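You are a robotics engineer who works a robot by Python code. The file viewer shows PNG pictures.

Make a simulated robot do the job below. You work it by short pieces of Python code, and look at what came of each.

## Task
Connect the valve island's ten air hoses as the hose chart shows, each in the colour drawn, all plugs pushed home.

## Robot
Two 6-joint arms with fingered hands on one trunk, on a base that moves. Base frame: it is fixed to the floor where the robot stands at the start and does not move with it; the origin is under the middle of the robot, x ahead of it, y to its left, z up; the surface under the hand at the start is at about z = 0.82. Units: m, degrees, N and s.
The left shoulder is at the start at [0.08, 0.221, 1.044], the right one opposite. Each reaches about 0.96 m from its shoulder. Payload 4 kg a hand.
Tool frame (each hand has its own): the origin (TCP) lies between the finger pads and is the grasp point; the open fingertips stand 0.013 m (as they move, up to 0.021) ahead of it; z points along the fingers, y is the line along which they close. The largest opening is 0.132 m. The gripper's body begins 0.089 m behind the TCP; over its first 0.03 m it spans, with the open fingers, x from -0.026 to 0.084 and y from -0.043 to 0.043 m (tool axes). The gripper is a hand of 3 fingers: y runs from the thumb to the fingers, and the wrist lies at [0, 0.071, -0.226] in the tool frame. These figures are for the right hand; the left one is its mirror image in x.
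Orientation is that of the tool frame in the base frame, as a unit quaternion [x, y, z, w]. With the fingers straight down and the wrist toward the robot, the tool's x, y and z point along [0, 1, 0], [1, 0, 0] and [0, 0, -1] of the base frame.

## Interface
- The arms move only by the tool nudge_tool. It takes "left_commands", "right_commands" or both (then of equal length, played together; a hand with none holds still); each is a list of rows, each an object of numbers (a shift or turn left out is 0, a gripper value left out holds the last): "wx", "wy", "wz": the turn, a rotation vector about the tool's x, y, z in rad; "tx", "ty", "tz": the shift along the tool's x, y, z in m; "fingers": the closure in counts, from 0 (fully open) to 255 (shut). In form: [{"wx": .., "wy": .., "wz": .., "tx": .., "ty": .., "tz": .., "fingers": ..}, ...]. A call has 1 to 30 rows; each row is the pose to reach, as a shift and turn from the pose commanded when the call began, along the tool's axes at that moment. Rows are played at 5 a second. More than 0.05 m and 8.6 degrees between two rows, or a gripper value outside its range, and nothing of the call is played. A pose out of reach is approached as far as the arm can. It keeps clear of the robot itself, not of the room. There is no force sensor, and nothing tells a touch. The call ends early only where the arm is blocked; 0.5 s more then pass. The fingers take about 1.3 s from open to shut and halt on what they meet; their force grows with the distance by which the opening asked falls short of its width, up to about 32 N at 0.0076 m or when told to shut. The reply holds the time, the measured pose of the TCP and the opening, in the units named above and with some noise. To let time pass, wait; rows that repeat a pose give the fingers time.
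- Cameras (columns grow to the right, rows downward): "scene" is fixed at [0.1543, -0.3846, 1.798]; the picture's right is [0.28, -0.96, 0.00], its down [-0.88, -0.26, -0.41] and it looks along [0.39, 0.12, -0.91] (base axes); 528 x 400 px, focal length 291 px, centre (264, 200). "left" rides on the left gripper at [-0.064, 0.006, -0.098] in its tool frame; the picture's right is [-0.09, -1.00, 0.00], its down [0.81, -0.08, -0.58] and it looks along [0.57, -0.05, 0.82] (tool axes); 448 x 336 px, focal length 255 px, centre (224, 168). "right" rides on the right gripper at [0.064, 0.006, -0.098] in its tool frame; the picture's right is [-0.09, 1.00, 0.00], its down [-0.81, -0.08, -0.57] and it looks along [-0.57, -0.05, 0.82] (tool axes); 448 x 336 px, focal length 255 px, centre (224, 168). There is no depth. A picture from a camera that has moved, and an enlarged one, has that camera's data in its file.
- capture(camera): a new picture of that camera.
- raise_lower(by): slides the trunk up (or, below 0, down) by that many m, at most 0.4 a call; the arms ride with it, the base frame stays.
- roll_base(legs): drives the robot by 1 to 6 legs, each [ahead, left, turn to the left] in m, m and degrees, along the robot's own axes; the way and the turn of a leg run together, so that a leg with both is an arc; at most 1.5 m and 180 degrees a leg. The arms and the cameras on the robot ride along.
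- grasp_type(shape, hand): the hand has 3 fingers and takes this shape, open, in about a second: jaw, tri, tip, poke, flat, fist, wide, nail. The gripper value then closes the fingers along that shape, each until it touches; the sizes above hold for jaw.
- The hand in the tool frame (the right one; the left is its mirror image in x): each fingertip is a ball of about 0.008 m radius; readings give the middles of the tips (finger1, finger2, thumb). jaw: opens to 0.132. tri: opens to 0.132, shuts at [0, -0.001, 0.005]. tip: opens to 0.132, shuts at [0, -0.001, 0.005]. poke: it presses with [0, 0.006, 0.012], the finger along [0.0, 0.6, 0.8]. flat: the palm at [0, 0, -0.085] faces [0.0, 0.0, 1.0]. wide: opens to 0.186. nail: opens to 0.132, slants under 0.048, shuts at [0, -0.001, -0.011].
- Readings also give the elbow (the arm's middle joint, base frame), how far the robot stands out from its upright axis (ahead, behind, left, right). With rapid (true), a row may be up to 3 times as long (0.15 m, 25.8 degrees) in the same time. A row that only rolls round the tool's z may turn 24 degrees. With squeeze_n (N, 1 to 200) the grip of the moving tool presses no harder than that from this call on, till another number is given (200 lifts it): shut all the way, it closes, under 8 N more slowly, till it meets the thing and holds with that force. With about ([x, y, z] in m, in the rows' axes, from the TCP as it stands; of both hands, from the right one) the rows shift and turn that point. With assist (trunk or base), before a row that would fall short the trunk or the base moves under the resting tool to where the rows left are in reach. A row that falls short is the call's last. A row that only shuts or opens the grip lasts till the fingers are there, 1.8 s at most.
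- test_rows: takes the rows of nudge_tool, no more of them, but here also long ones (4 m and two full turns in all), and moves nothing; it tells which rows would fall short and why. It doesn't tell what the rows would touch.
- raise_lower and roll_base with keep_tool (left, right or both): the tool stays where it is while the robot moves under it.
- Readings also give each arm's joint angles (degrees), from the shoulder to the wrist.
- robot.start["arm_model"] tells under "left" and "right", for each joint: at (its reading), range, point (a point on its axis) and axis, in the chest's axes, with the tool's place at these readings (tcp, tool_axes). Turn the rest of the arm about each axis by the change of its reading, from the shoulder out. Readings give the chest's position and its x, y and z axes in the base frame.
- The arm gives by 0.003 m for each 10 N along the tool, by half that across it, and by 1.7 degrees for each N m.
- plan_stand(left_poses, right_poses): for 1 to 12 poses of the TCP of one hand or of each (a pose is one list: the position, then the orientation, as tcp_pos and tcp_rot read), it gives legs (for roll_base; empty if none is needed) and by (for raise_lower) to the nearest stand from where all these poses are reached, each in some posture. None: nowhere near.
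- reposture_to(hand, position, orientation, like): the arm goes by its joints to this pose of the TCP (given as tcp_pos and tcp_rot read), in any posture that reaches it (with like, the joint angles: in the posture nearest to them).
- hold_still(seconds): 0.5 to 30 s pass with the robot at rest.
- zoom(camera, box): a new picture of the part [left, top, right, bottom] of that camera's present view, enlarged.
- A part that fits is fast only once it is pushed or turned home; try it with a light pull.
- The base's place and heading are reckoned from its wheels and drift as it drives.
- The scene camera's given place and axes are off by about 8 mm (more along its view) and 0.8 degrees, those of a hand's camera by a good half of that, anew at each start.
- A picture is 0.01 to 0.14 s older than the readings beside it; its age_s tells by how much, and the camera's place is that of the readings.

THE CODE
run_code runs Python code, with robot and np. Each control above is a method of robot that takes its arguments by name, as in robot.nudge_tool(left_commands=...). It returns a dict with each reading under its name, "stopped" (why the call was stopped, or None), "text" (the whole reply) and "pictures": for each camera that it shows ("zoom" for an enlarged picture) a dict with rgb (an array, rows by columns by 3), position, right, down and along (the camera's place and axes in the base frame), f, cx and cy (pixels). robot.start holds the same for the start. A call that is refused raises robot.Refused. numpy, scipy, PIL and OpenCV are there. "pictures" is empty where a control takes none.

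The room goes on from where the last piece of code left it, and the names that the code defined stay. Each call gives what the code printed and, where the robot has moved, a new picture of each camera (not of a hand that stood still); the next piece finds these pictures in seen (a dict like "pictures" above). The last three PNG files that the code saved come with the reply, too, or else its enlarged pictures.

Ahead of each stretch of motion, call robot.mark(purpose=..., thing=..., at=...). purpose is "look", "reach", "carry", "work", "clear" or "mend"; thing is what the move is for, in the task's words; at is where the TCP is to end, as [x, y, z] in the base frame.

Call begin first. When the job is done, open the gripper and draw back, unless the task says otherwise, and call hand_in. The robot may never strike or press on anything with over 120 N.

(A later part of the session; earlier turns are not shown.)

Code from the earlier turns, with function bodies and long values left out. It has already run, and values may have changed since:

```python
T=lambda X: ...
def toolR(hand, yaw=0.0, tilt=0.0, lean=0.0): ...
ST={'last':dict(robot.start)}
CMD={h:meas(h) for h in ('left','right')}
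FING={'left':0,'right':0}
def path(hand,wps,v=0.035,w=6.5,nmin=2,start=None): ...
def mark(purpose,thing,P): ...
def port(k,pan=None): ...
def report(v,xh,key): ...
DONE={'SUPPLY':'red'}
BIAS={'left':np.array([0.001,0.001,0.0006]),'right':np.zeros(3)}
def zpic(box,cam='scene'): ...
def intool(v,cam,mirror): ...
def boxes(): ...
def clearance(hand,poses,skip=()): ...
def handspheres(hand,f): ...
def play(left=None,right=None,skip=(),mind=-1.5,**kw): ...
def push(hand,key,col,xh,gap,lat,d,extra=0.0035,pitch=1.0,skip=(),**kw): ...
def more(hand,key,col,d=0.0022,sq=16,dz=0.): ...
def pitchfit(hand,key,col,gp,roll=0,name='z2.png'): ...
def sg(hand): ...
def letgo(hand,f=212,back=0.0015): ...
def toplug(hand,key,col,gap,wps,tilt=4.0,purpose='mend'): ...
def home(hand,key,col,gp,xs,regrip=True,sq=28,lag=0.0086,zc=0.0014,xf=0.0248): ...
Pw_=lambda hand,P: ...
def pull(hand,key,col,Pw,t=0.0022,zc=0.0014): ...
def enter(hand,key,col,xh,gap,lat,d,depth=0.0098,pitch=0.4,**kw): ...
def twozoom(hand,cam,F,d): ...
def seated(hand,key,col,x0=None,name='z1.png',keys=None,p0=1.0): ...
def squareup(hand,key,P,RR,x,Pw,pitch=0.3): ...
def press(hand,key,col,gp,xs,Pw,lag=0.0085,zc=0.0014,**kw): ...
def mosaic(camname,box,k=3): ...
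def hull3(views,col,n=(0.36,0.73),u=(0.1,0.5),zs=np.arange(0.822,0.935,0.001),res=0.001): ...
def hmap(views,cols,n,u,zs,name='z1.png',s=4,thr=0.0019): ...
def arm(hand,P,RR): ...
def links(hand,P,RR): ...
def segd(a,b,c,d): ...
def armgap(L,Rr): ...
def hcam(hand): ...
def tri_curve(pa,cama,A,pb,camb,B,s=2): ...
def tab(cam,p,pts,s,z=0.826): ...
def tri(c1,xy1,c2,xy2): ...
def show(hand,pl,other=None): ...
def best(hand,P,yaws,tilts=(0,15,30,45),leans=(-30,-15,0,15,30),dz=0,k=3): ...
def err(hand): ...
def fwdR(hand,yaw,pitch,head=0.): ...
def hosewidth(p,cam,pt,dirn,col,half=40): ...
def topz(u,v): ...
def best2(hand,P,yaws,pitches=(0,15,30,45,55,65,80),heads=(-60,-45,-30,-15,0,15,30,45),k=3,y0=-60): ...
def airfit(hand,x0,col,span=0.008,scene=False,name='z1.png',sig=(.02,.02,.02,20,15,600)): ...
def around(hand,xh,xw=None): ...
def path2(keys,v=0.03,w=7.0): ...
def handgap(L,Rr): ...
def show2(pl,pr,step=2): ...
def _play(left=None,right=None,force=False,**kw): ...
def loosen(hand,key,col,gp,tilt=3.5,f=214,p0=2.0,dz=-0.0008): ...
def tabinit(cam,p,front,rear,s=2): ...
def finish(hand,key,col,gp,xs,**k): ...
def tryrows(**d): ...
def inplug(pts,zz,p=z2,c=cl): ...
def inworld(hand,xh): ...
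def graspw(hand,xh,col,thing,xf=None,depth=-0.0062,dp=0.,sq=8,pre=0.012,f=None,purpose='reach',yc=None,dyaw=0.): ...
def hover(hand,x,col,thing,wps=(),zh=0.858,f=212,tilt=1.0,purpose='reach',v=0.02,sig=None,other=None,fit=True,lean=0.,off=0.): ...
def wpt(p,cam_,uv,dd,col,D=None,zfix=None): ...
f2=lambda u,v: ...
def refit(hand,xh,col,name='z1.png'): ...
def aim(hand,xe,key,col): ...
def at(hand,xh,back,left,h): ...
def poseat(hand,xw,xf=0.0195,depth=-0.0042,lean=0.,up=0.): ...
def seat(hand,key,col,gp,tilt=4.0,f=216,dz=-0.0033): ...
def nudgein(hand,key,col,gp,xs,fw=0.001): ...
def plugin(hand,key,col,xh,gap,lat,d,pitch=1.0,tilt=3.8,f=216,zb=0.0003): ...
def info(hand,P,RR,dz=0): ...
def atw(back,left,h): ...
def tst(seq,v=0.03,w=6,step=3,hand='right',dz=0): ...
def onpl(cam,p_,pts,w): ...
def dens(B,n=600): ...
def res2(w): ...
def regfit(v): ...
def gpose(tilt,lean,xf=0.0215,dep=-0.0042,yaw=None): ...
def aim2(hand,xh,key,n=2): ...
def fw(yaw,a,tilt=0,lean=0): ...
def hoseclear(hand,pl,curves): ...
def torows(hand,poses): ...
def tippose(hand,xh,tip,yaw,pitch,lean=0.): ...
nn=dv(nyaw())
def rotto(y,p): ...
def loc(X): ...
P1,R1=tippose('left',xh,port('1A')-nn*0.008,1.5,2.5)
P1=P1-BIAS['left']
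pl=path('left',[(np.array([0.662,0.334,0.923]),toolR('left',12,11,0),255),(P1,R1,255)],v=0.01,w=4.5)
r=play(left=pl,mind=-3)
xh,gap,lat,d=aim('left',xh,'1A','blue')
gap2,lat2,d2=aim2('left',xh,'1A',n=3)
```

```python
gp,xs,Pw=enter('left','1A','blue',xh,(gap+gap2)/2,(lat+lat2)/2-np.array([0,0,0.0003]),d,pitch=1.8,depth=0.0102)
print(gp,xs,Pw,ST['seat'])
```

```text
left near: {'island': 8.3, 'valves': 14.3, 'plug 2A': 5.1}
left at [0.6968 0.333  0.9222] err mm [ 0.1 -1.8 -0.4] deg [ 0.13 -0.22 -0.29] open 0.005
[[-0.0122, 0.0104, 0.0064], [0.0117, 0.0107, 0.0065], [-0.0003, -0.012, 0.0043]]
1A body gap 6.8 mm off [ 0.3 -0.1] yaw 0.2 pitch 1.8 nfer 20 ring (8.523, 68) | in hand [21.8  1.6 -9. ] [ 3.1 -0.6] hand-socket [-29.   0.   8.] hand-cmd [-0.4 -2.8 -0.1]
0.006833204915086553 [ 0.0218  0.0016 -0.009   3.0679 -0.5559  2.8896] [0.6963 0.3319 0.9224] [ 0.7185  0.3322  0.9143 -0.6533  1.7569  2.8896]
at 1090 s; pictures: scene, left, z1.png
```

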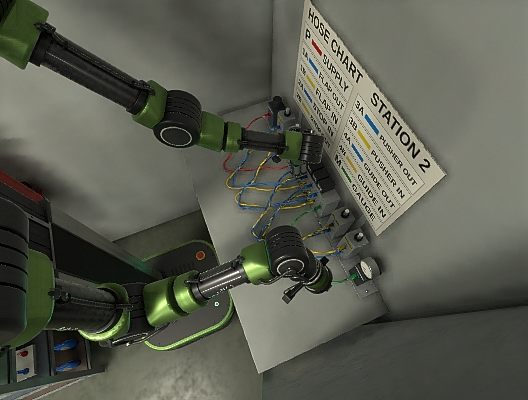

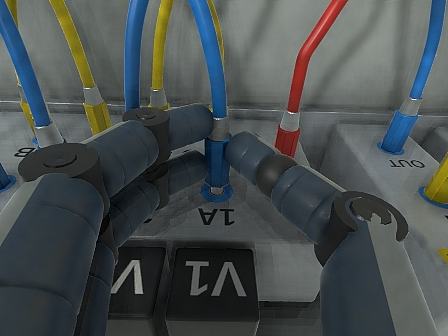

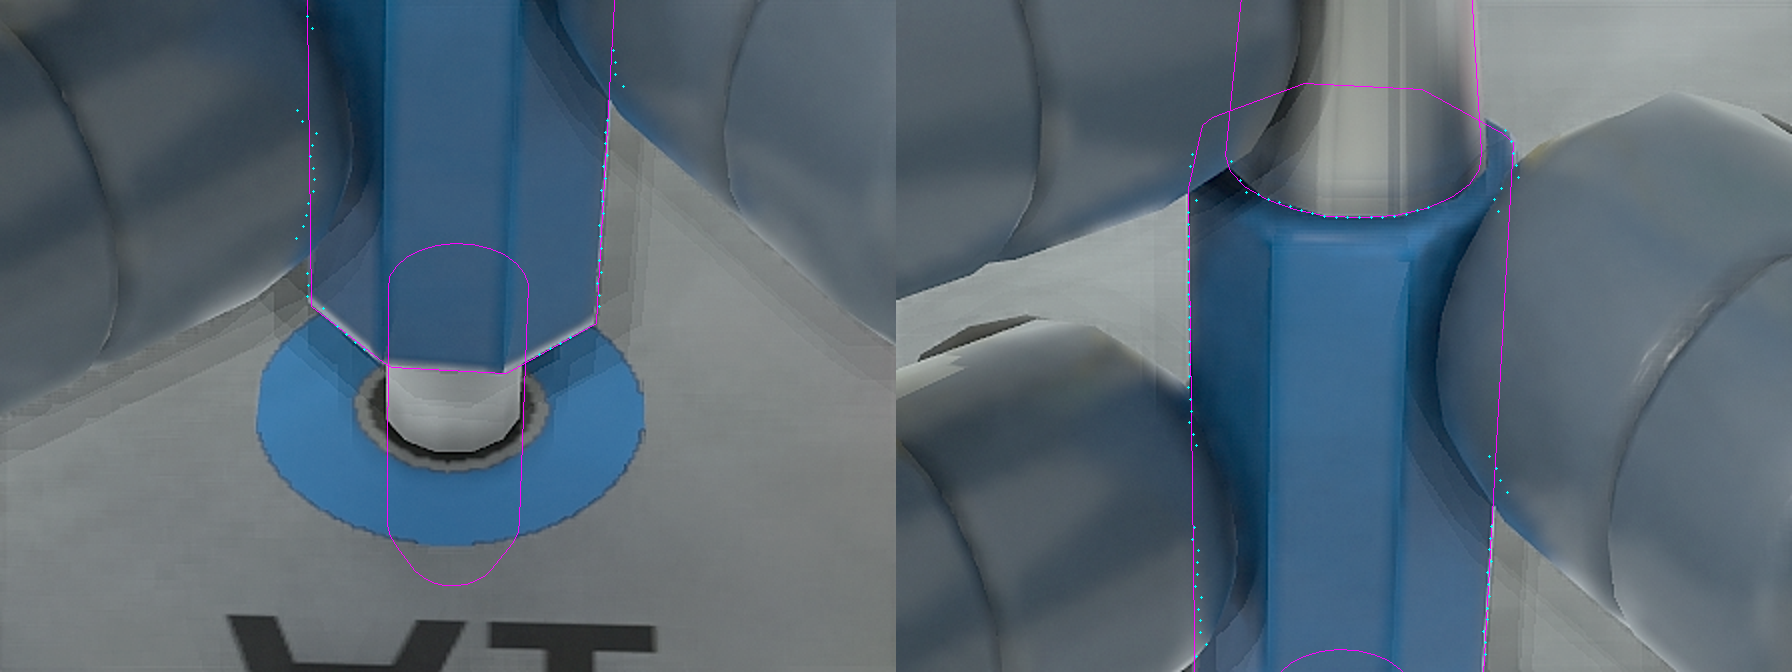

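```python
gp,xs,Pw=seat('left','1A','blue',gp,tilt=4,dz=-0.0024,f=220)
print(gp,xs,Pw,'1A' in DONE)
```

```text
left near: {'island': 8.4, 'valves': 14.4, 'plug P': 12.2, 'plug 2A': 1.0}
left at [0.6944 0.3321 0.9175] err mm [ 2.5 -1.1  1.4] deg [ 0.1  -0.21 -0.3 ] open 0.0184
1A body gap 6.7 mm off [-0.7 -0.6] yaw 4.4 pitch 5.3 nfer 26 ring (8.52, 68) | in hand [25.2  1.9 -5.3] [7.2 1.1] hand-socket [-32.3  -1.    2.9] hand-cmd [ 1.2 -2.4  1.1]
at home: {'island': 3.1, 'valves': 9.1, 'plug 2A': 3.3}
left near: {'island': -3.4, 'valves': 2.6, 'plug P': 12.5, 'plug 2A': -1.4}
left at [0.7032 0.3341 0.9166] err mm [-5.1  0.4 -2.2] deg [ 0.35  0.65 -0.45] open 0.008
[[-0.0119, 0.0112, 0.0047], [0.012, 0.0114, 0.0061], [-0.0002, -0.0105, 0.0029]]
1A body gap -0.6 mm off [-0.2  0. ] yaw 1.6 pitch 2.3 nfer 20 ring (8.491, 68) | in hand [23.5  1.1 -3.6] [ 4.6 -1. ] hand-socket [-23.1   0.2   2.3] hand-cmd [-6.1 -1.6 -2.1]
left near: {'island': -2.2, 'valves': 3.8, 'plug P': 14.2, 'plug 2A': 3.9}
left at [0.7024 0.3338 0.918 ] err mm [ 4.8 -0.1  0.6] deg [ 0.21 -0.16 -0.45] open 0.0079
1A body gap -0.7 mm off [-0.3  0. ] yaw 1.7 pitch 0.7 nfer 22 ring (8.483, 68) | in hand [24.6  1.3 -5.3] [ 4.7 -3.4] hand-socket [-24.2   0.1   3.5] hand-cmd [ 3.6 -1.9  0.5]
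DONE 1A
-0.0007047478280132936 [ 0.0246  0.0013 -0.0053  4.6875 -3.4328 11.273 ] [0.7011 0.332  0.9179] True
at 1096 s; pictures: scene, left, z1.png, z2.png
```

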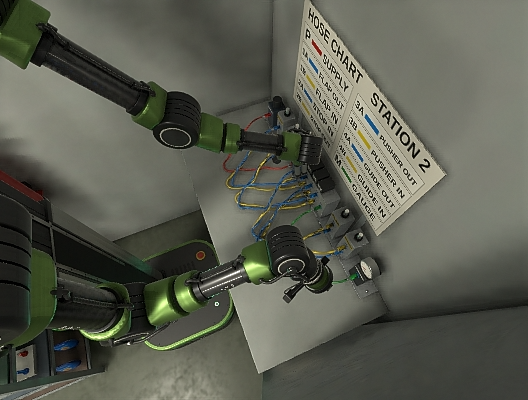

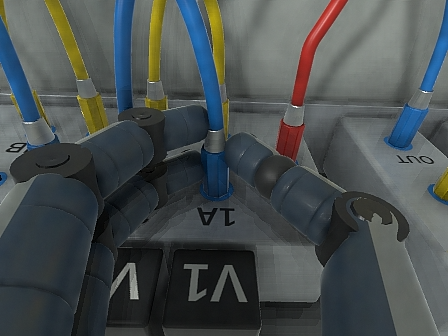

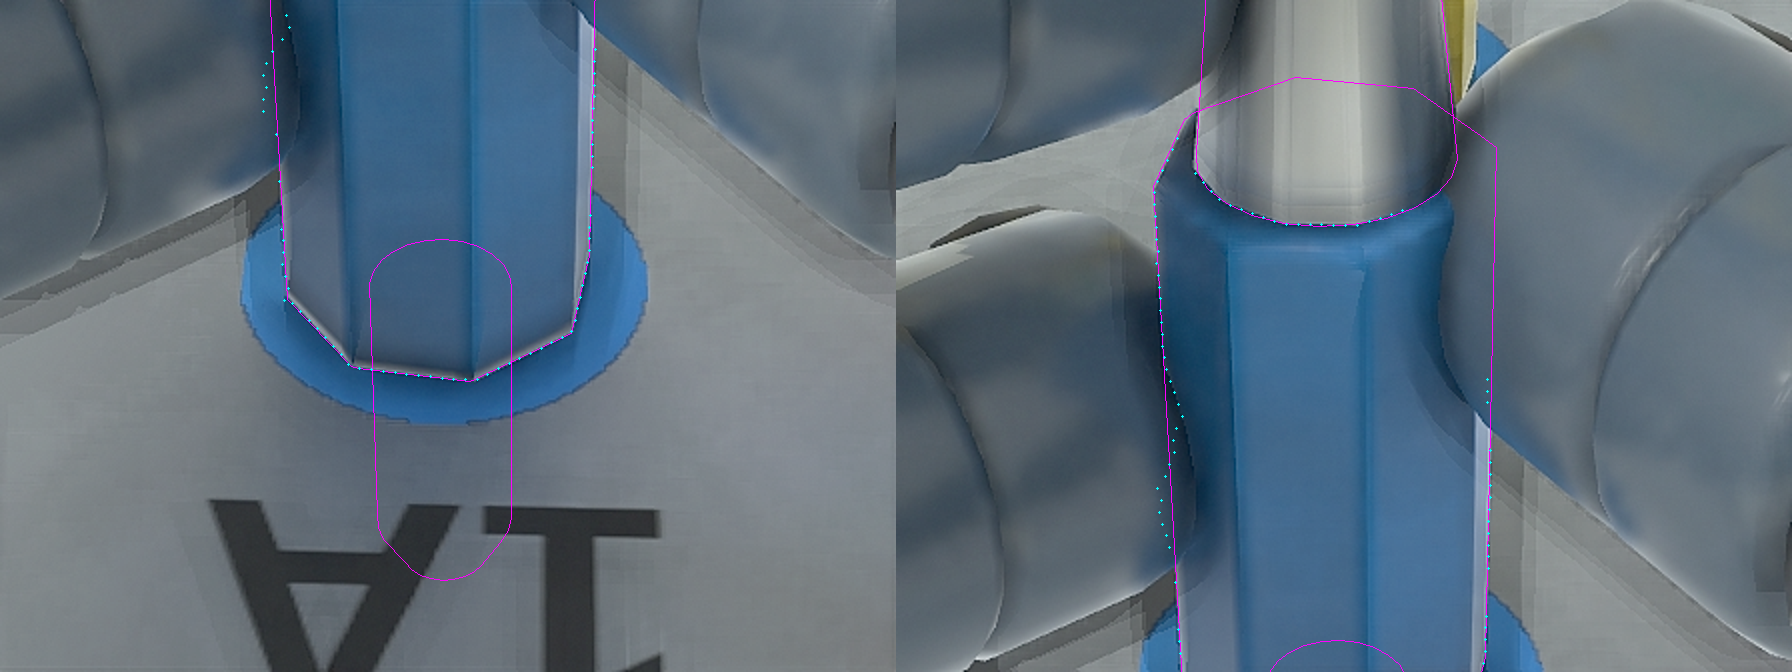

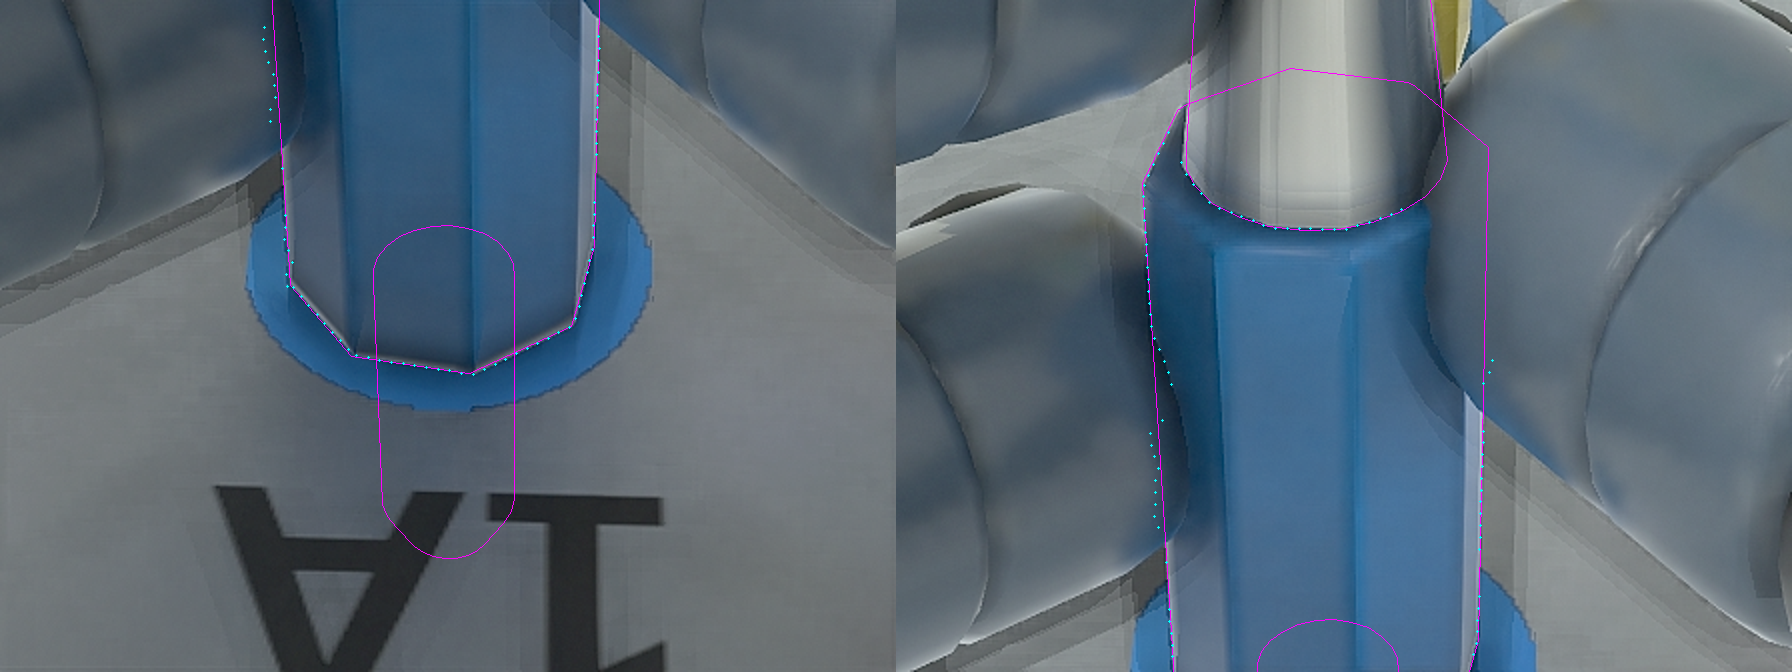

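```python
wps=letgo('left',220)
Pe=np.array([0.585,0.385,1.03]);Re=toolR('left',0,12,0)
pl=path('left',wps+[(np.array([0.672,0.340,0.968]),toolR('left',-2,6,0),200,0.02),(Pe,Re,0,0.035)])
print(len(pl),clearance('left',pl,['plug 1A']))
Pr,Rr=CMD['right'];print(Pr,Rr,FING)
f0=FING['right']
pr=[(Pr,Rr,float(np.interp(i,[0,len(pl)-8,len(pl)-1],[f0,f0,0]))) for i in range(len(pl))]
print(clearance('right',pr,()))
print([ (p[0].round(3),round(p[2])) for p in pl])
```

```text
left near: {'island': 6.0, 'valves': 12.0, 'plug P': 12.7, 'plug 2A': 2.1, 'plug 1A': -0.2}
left at [0.6988 0.3327 0.9182] err mm [-0.2 -1.2  0.8] deg [ 0.15 -0.06 -0.3 ] open 0.0187
11 {'island': 6.3, 'valves': 12.3, 'plug 2A': 4.4}
[ 0.5586 -0.0196  1.0413] [[-0.887  -0.418   0.1962]
 [-0.3856  0.9043  0.1835]
 [-0.2542  0.0871 -0.9632]] {'left': 220, 'right': 212.0}
{}
[(array([0.699, 0.334, 0.921]), 220), (array([0.697, 0.334, 0.931]), 220), (array([0.692, 0.334, 0.944]), 218), (array([0.68 , 0.337, 0.96 ]), 206), (array([0.666, 0.342, 0.974]), 184), (array([0.652, 0.348, 0.987]), 149), (array([0.637, 0.355, 0.999]), 113), (array([0.622, 0.363, 1.01 ]), 78), (array([0.606, 0.372, 1.02 ]), 42), (array([0.592, 0.381, 1.027]), 14), (array([0.585, 0.385, 1.03 ]), 0)]
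at 1097 s; pictures: scene, left
```

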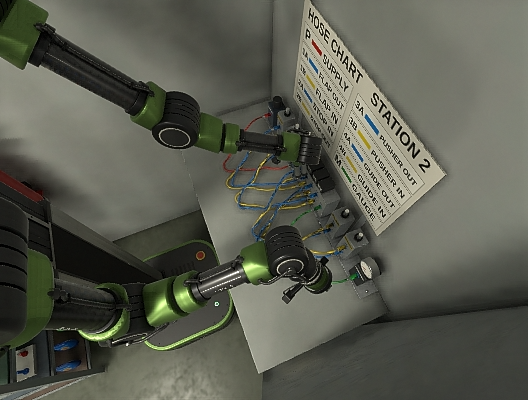

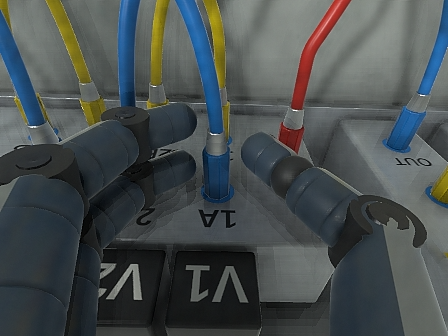

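```python
mark('clear','plugs pushed home, hands clear',Pe)
r=play(left=pl,right=pr,skip=['plug 1A'],mind=-6)
print(r['stopped'],r['left_fingertips'],r['right_fingertips'])
```

```text
left near: {'island': 6.3, 'valves': 12.3, 'plug 2A': 4.4}
left at [0.5842 0.3826 1.0309] err mm [-0.8 -2.4  0.9] deg [ 0.01  0.04 -0.22] open 0.1297
right at [ 0.5585 -0.0199  1.0427] err mm [-0.1 -0.3  1.4] deg [0. 0. 0.] open 0.1286
None [[-0.0125, 0.0707, 0.0063], [0.0119, 0.0701, 0.0062], [-0.0004, -0.0722, 0.0049]] [[0.0117, 0.0719, 0.0048], [-0.0116, 0.0723, 0.0061], [0.0, -0.0738, 0.0035]]
at 1100 s; pictures: scene, right, left
```

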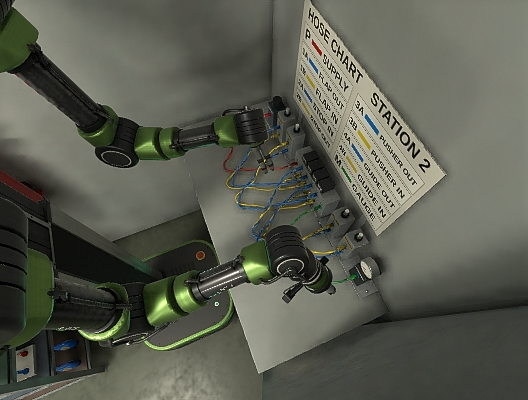

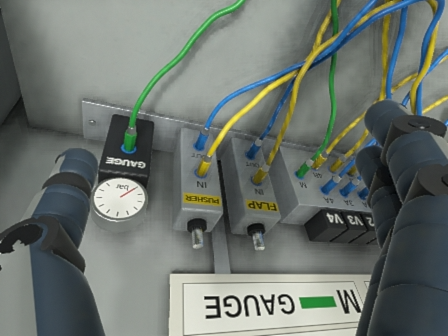

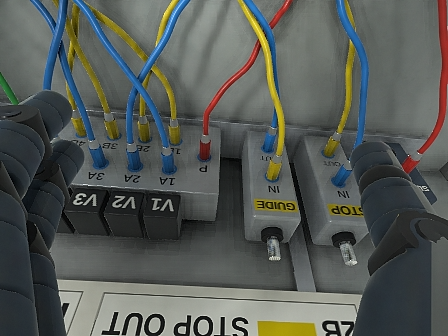

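```python
from PIL import Image
def zz(cam,box):
    r=robot.zoom(camera=cam,box=box);im=r['pictures']['zoom']['rgb'];return np.clip((im/255.)**0.75*255*1.1,0,255).astype(np.uint8)
def mosaic(cam,x0,y0,w,h,nx,ny):
    return np.vstack([np.hstack([zz(cam,[x0+i*w,y0+j*h,x0+(i+1)*w,y0+(j+1)*h]) for i in range(nx)]) for j in range(ny)])
m=mosaic('left',48,90,100,75,4,2);Image.fromarray(m[::-1,::-1]).save('z1.png')
m=mosaic('right',100,110,96,72,3,2);Image.fromarray(m[::-1,::-1]).save('z2.png')
m=mosaic('scene',210,85,66,50,3,5);Image.fromarray(m).save('z3.png')
```

```text
at 1100 s; pictures: z1.png, z2.png, z3.png
```

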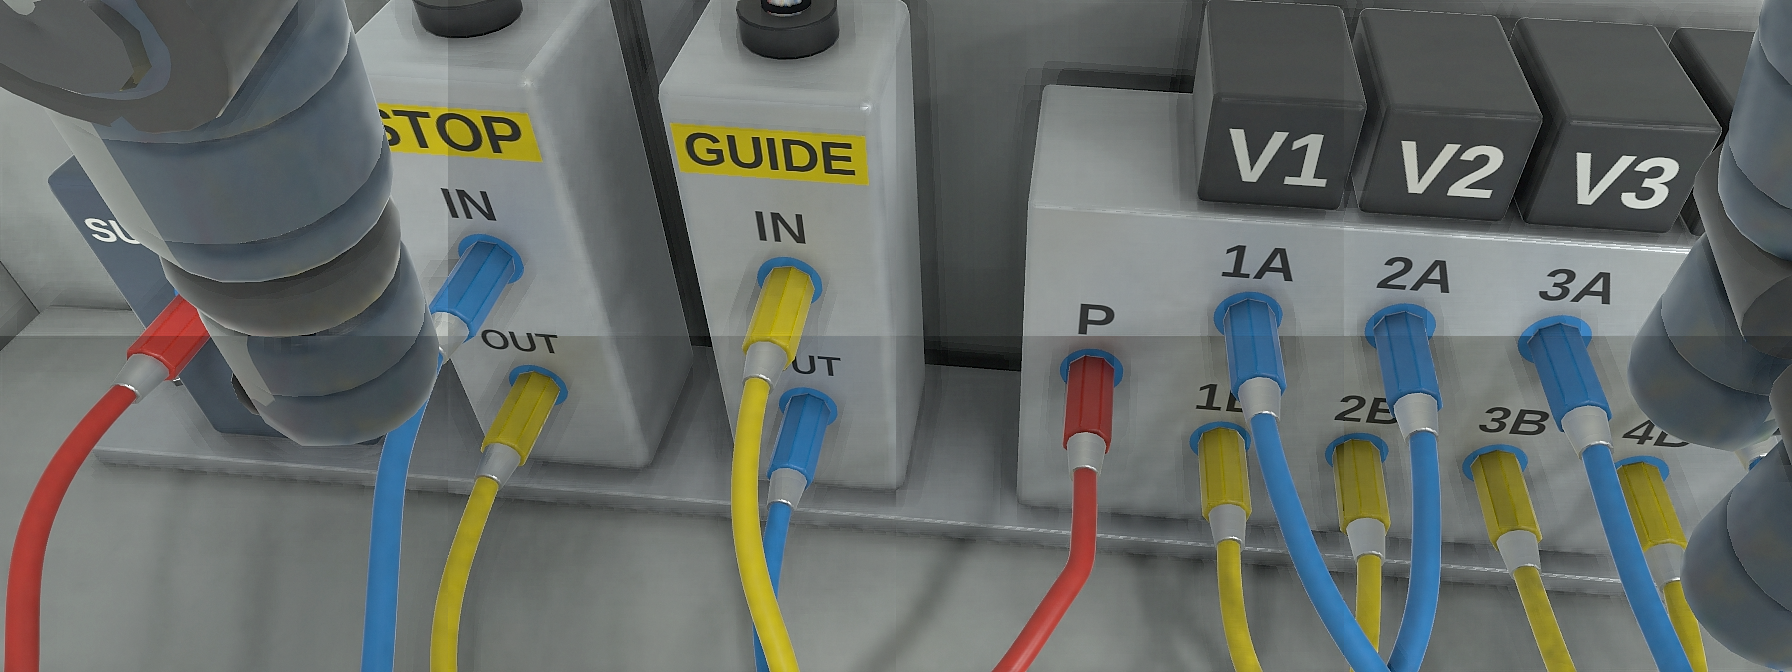

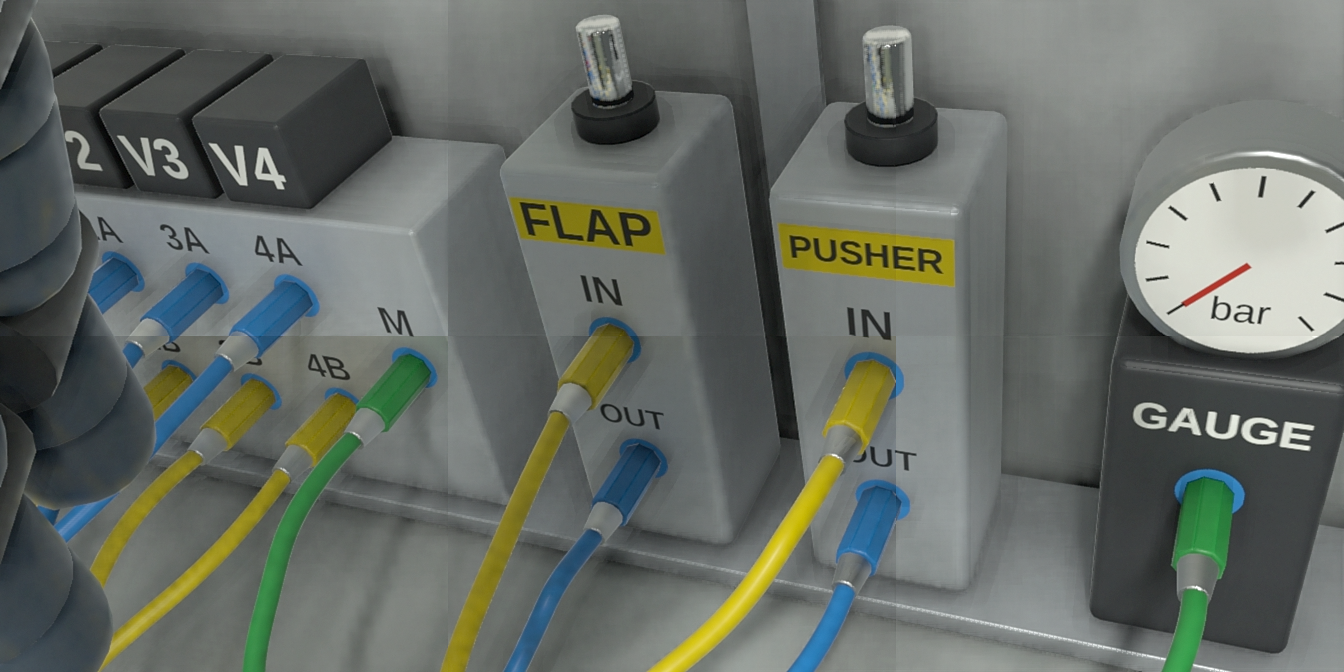

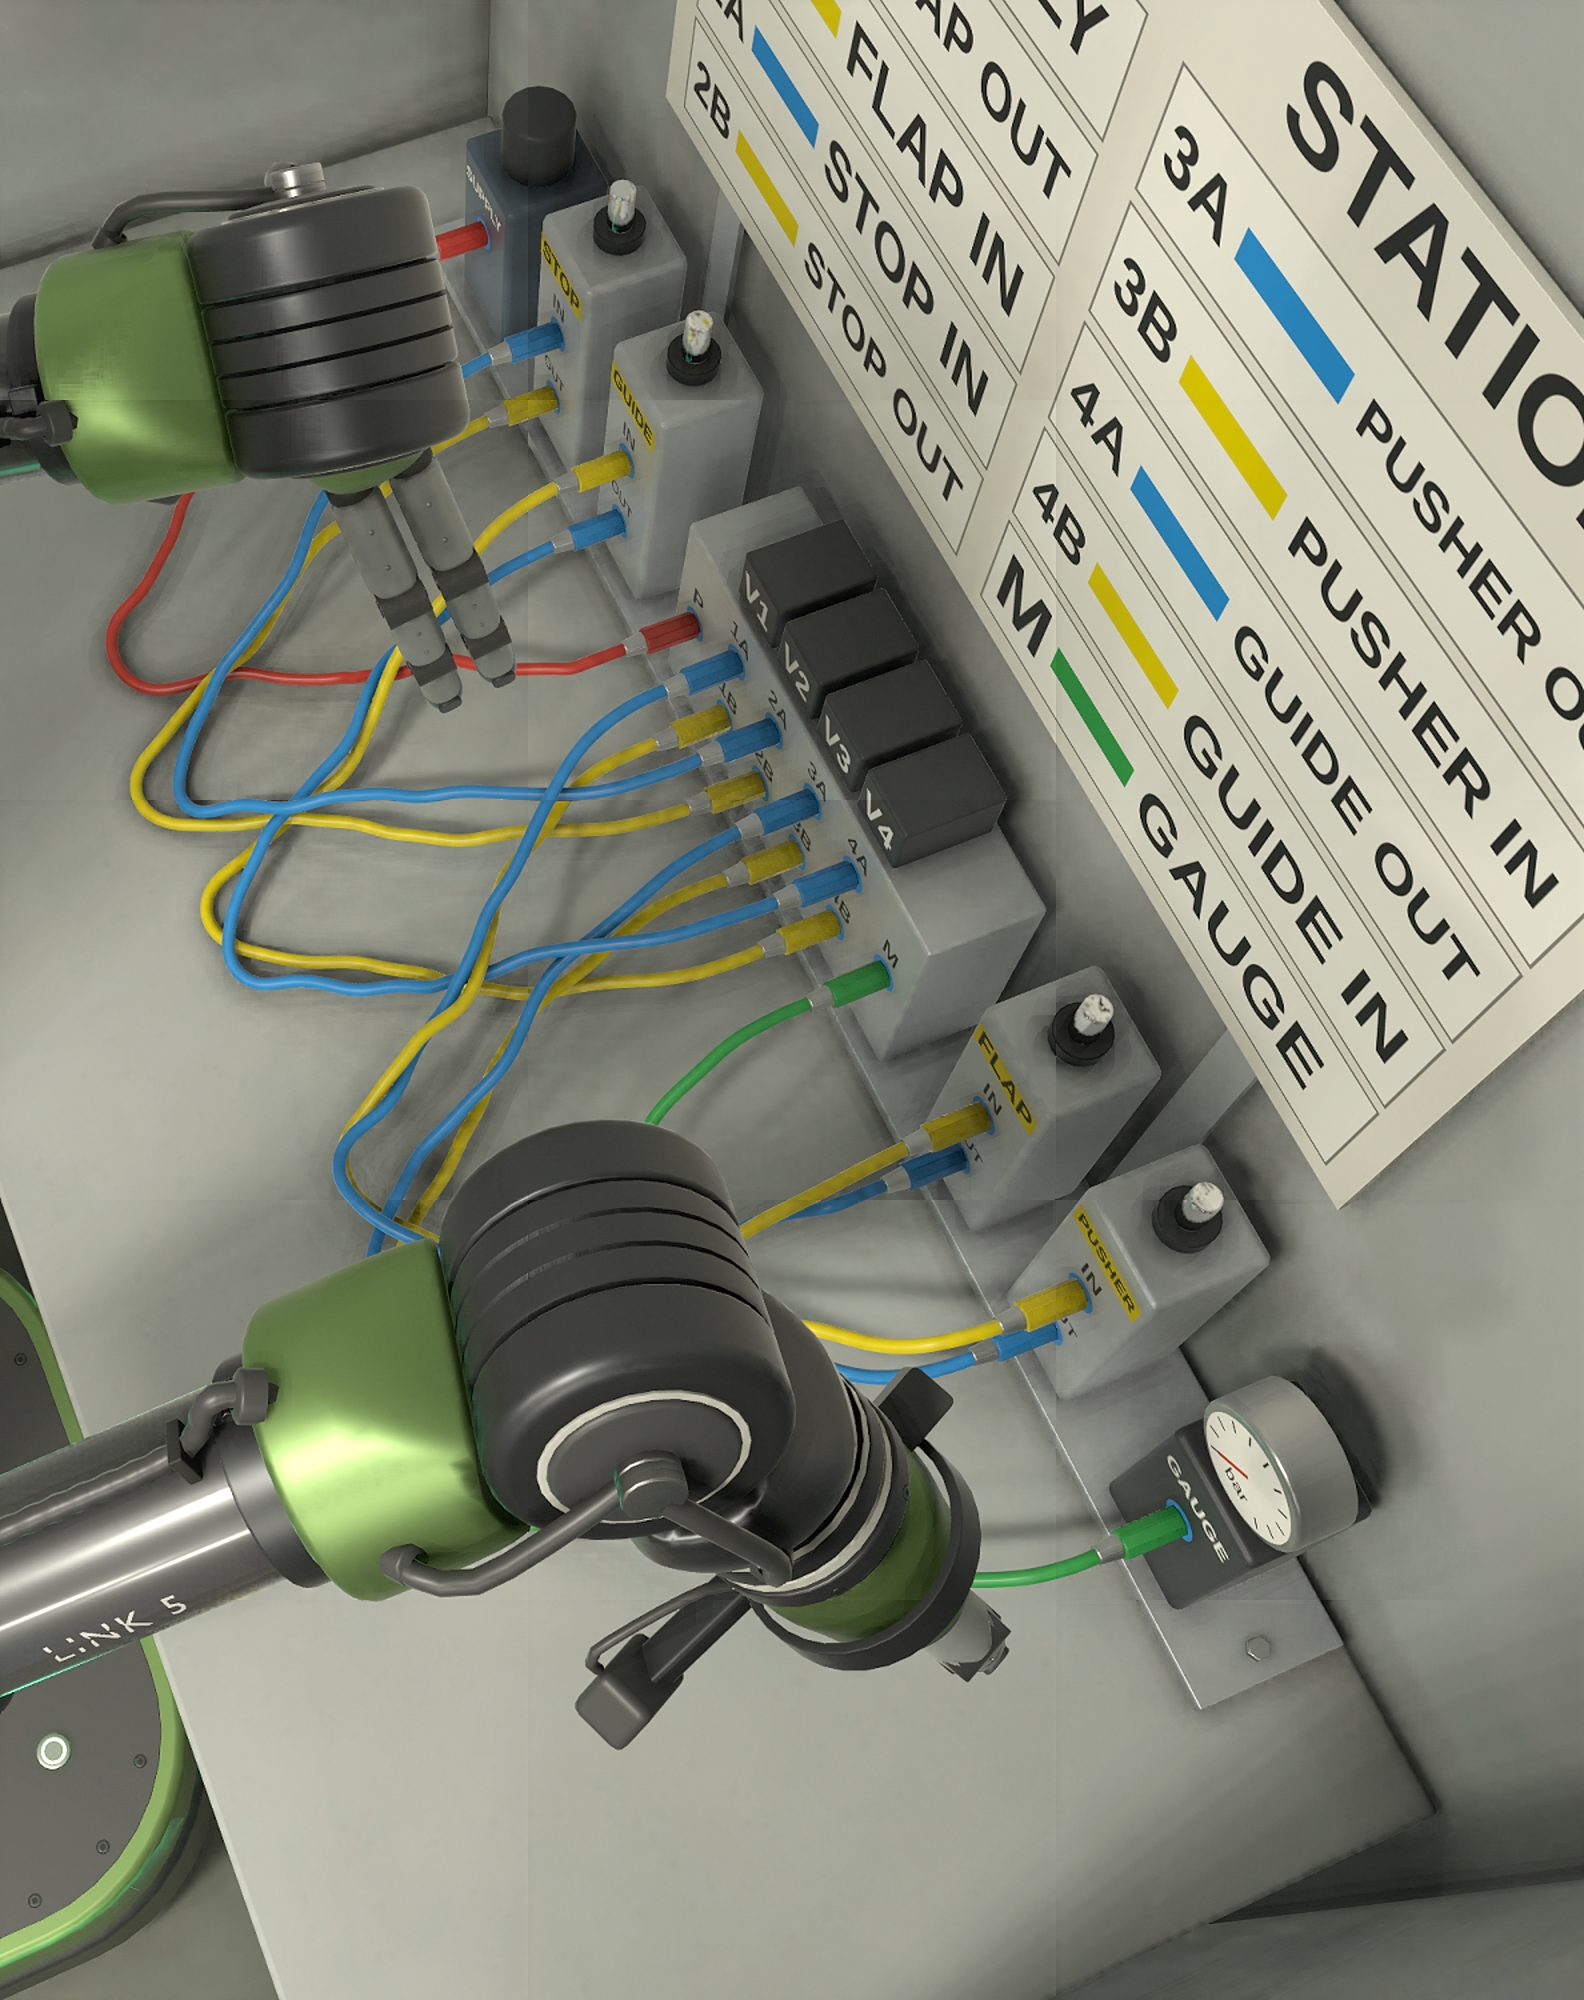

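```python
m=mosaic('right',192,0,128,96,2,2);Image.fromarray(m[::-1,::-1]).save('z1.png')
m=mosaic('scene',285,0,85,64,2,4);Image.fromarray(m).rotate(55,expand=True,resample=Image.BICUBIC).save('z2.png')
m=mosaic('left',0,0,150,112,3,1);Image.fromarray(m[::-1,::-1]).save('z3.png')
print(len(DONE),DONE)
```

```text
Traceback (most recent call last):
  File "code526", line 3, in <module>
    m=mosaic('left',0,0,150,112,3,1);Image.fromarray(m[::-1,::-1]).save('z3.png')
  File "code525", line 5, in mosaic
    return np.vstack([np.hstack([zz(cam,[x0+i*w,y0+j*h,x0+(i+1)*w,y0+(j+1)*h]) for i in range(nx)]) for j in range(ny)])
                                 ~~^^^^^^^^^^^^^^^^^^^^^^^^^^^^^^^^^^^^^^^^^^^
  File "code525", line 3, in zz
    r=robot.zoom(camera=cam,box=box);im=r['pictures']['zoom']['rgb'];return np.clip((im/255.)**0.75*255*1.1,0,255).astype(np.uint8)
Refused: 450 is not a number from 0 to 448
at 1100 s; pictures: z1.png, z2.png
```

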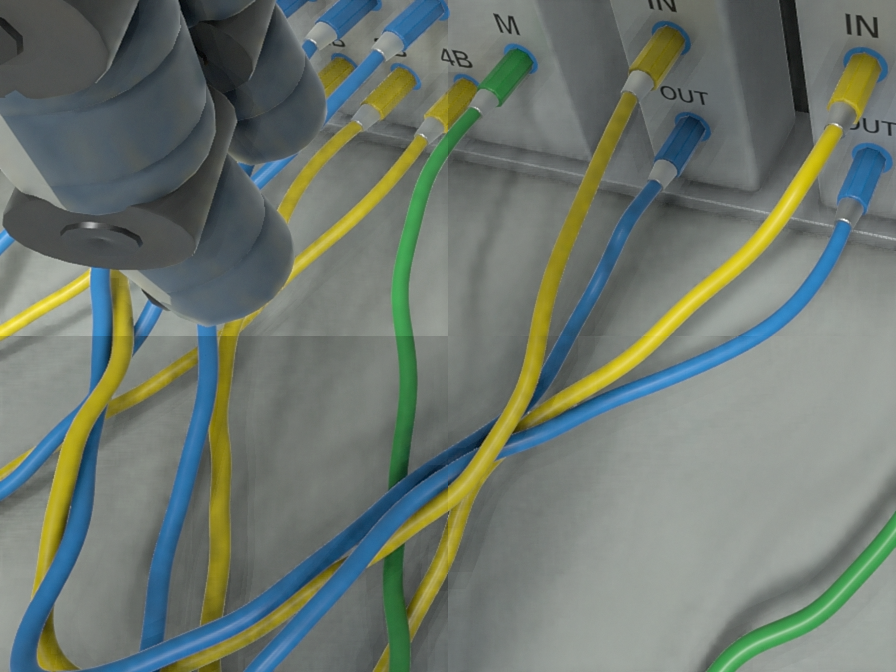

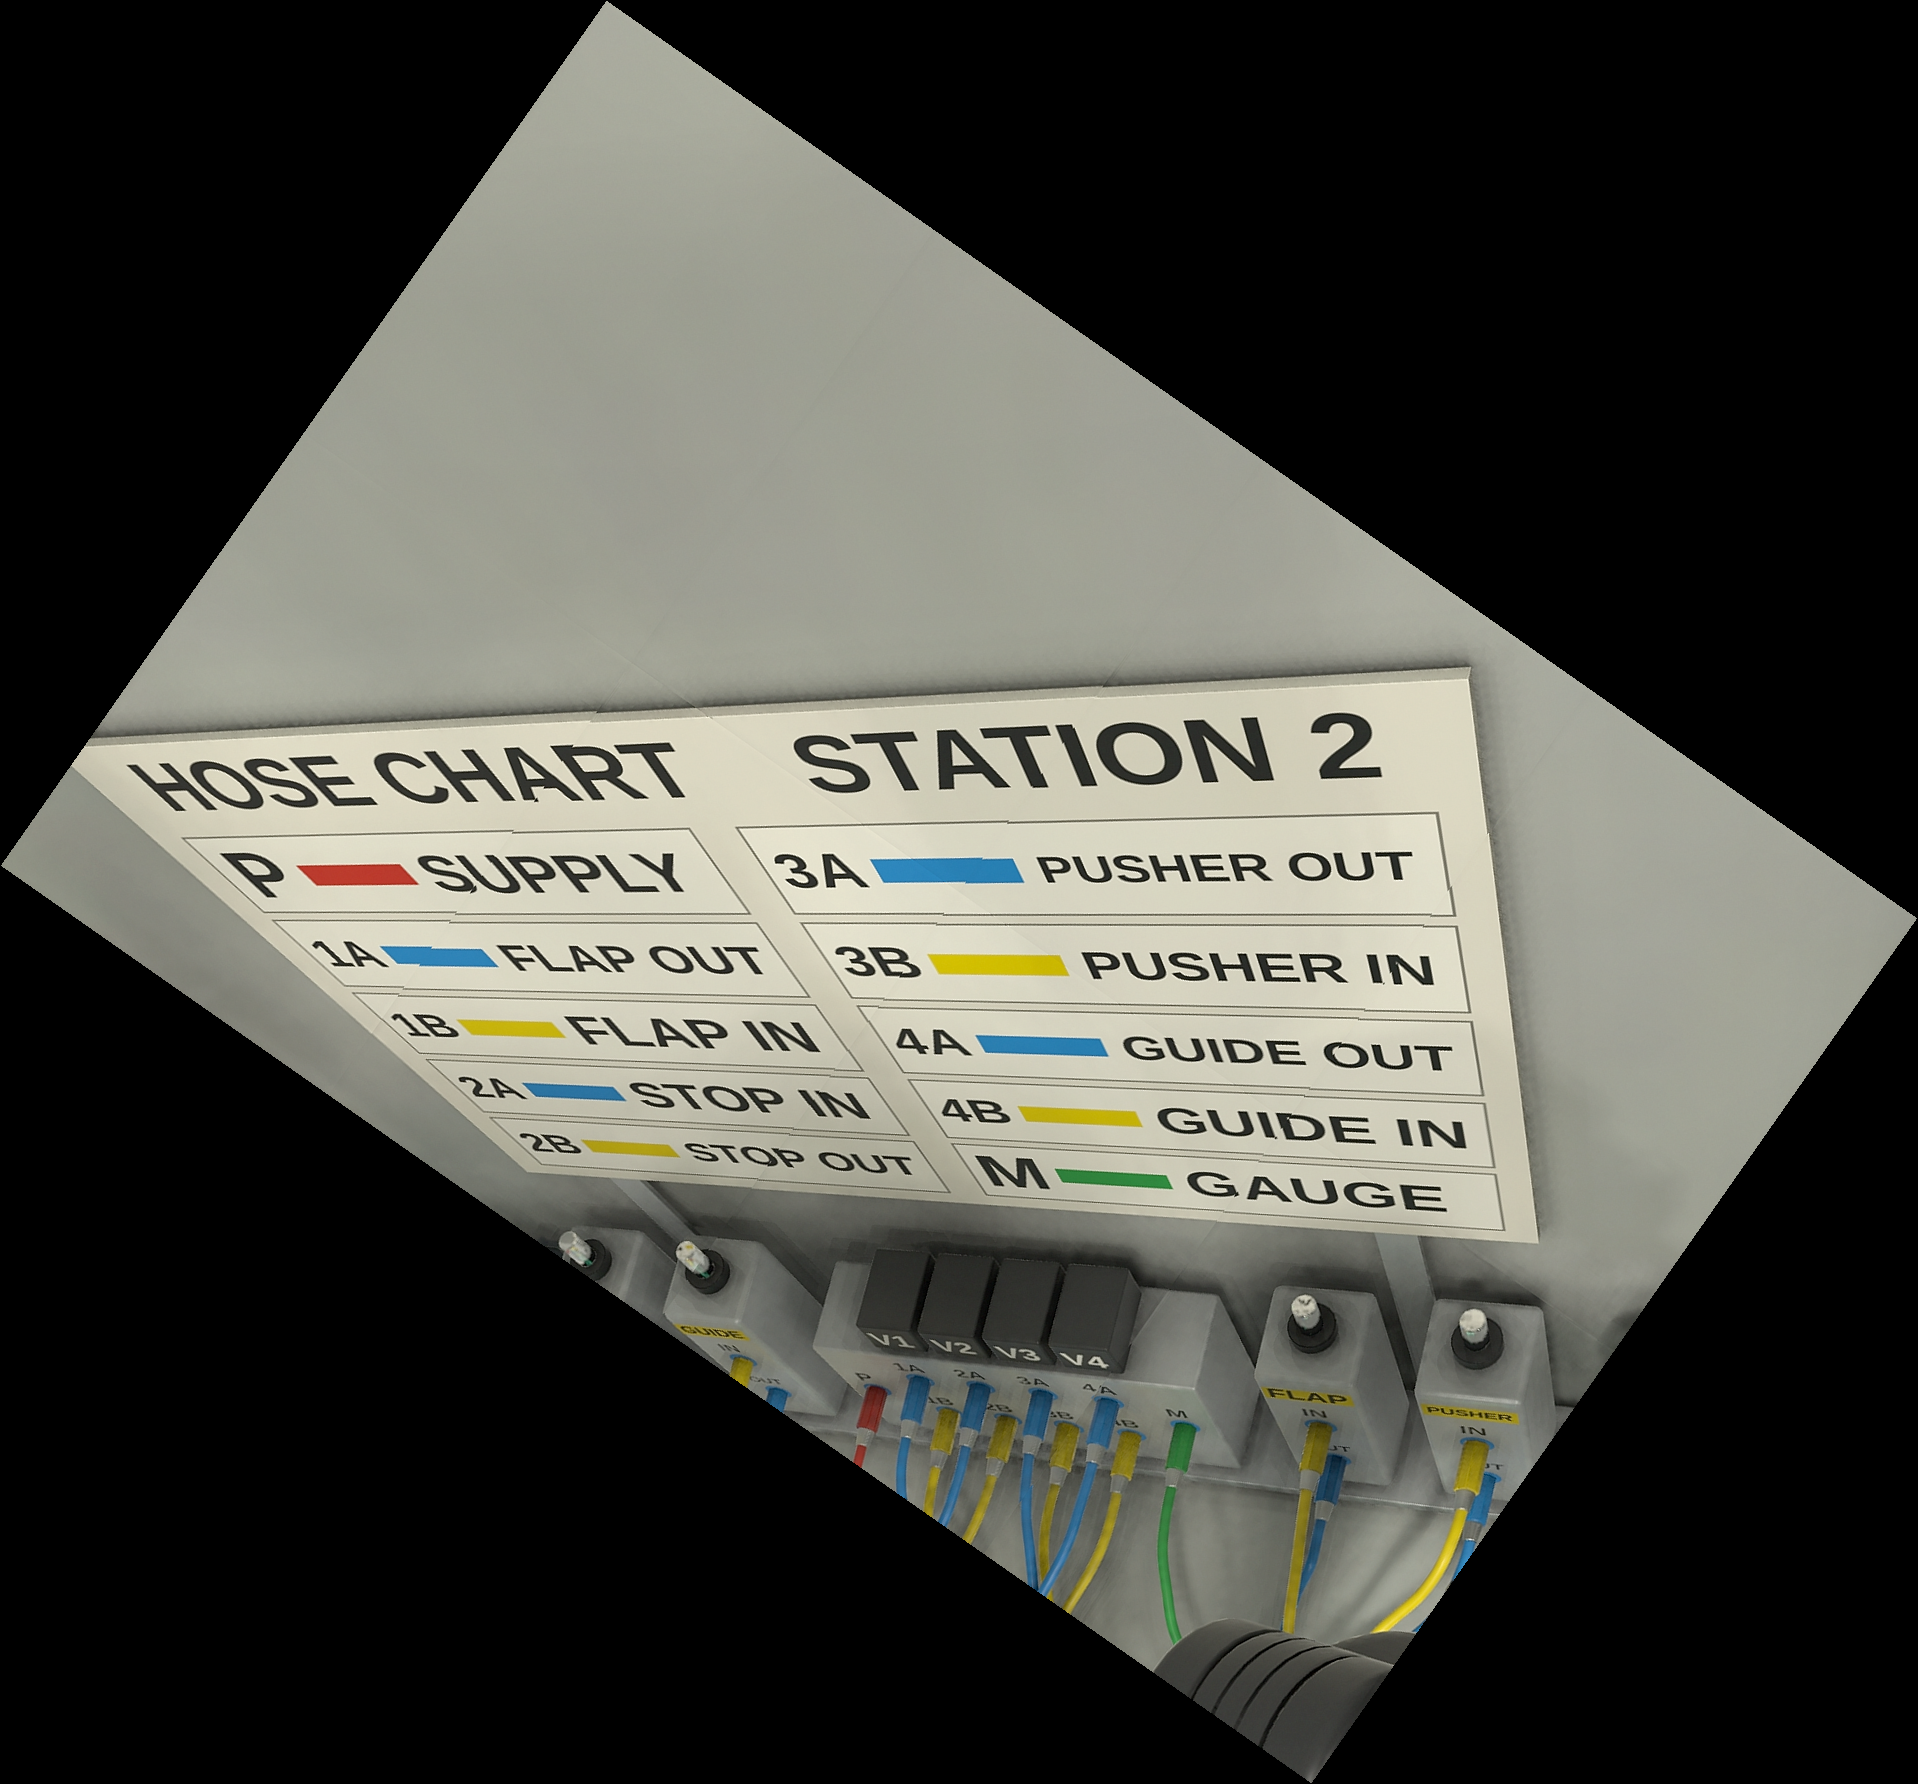

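Request:
hand_in()

```text
Handed in.
```

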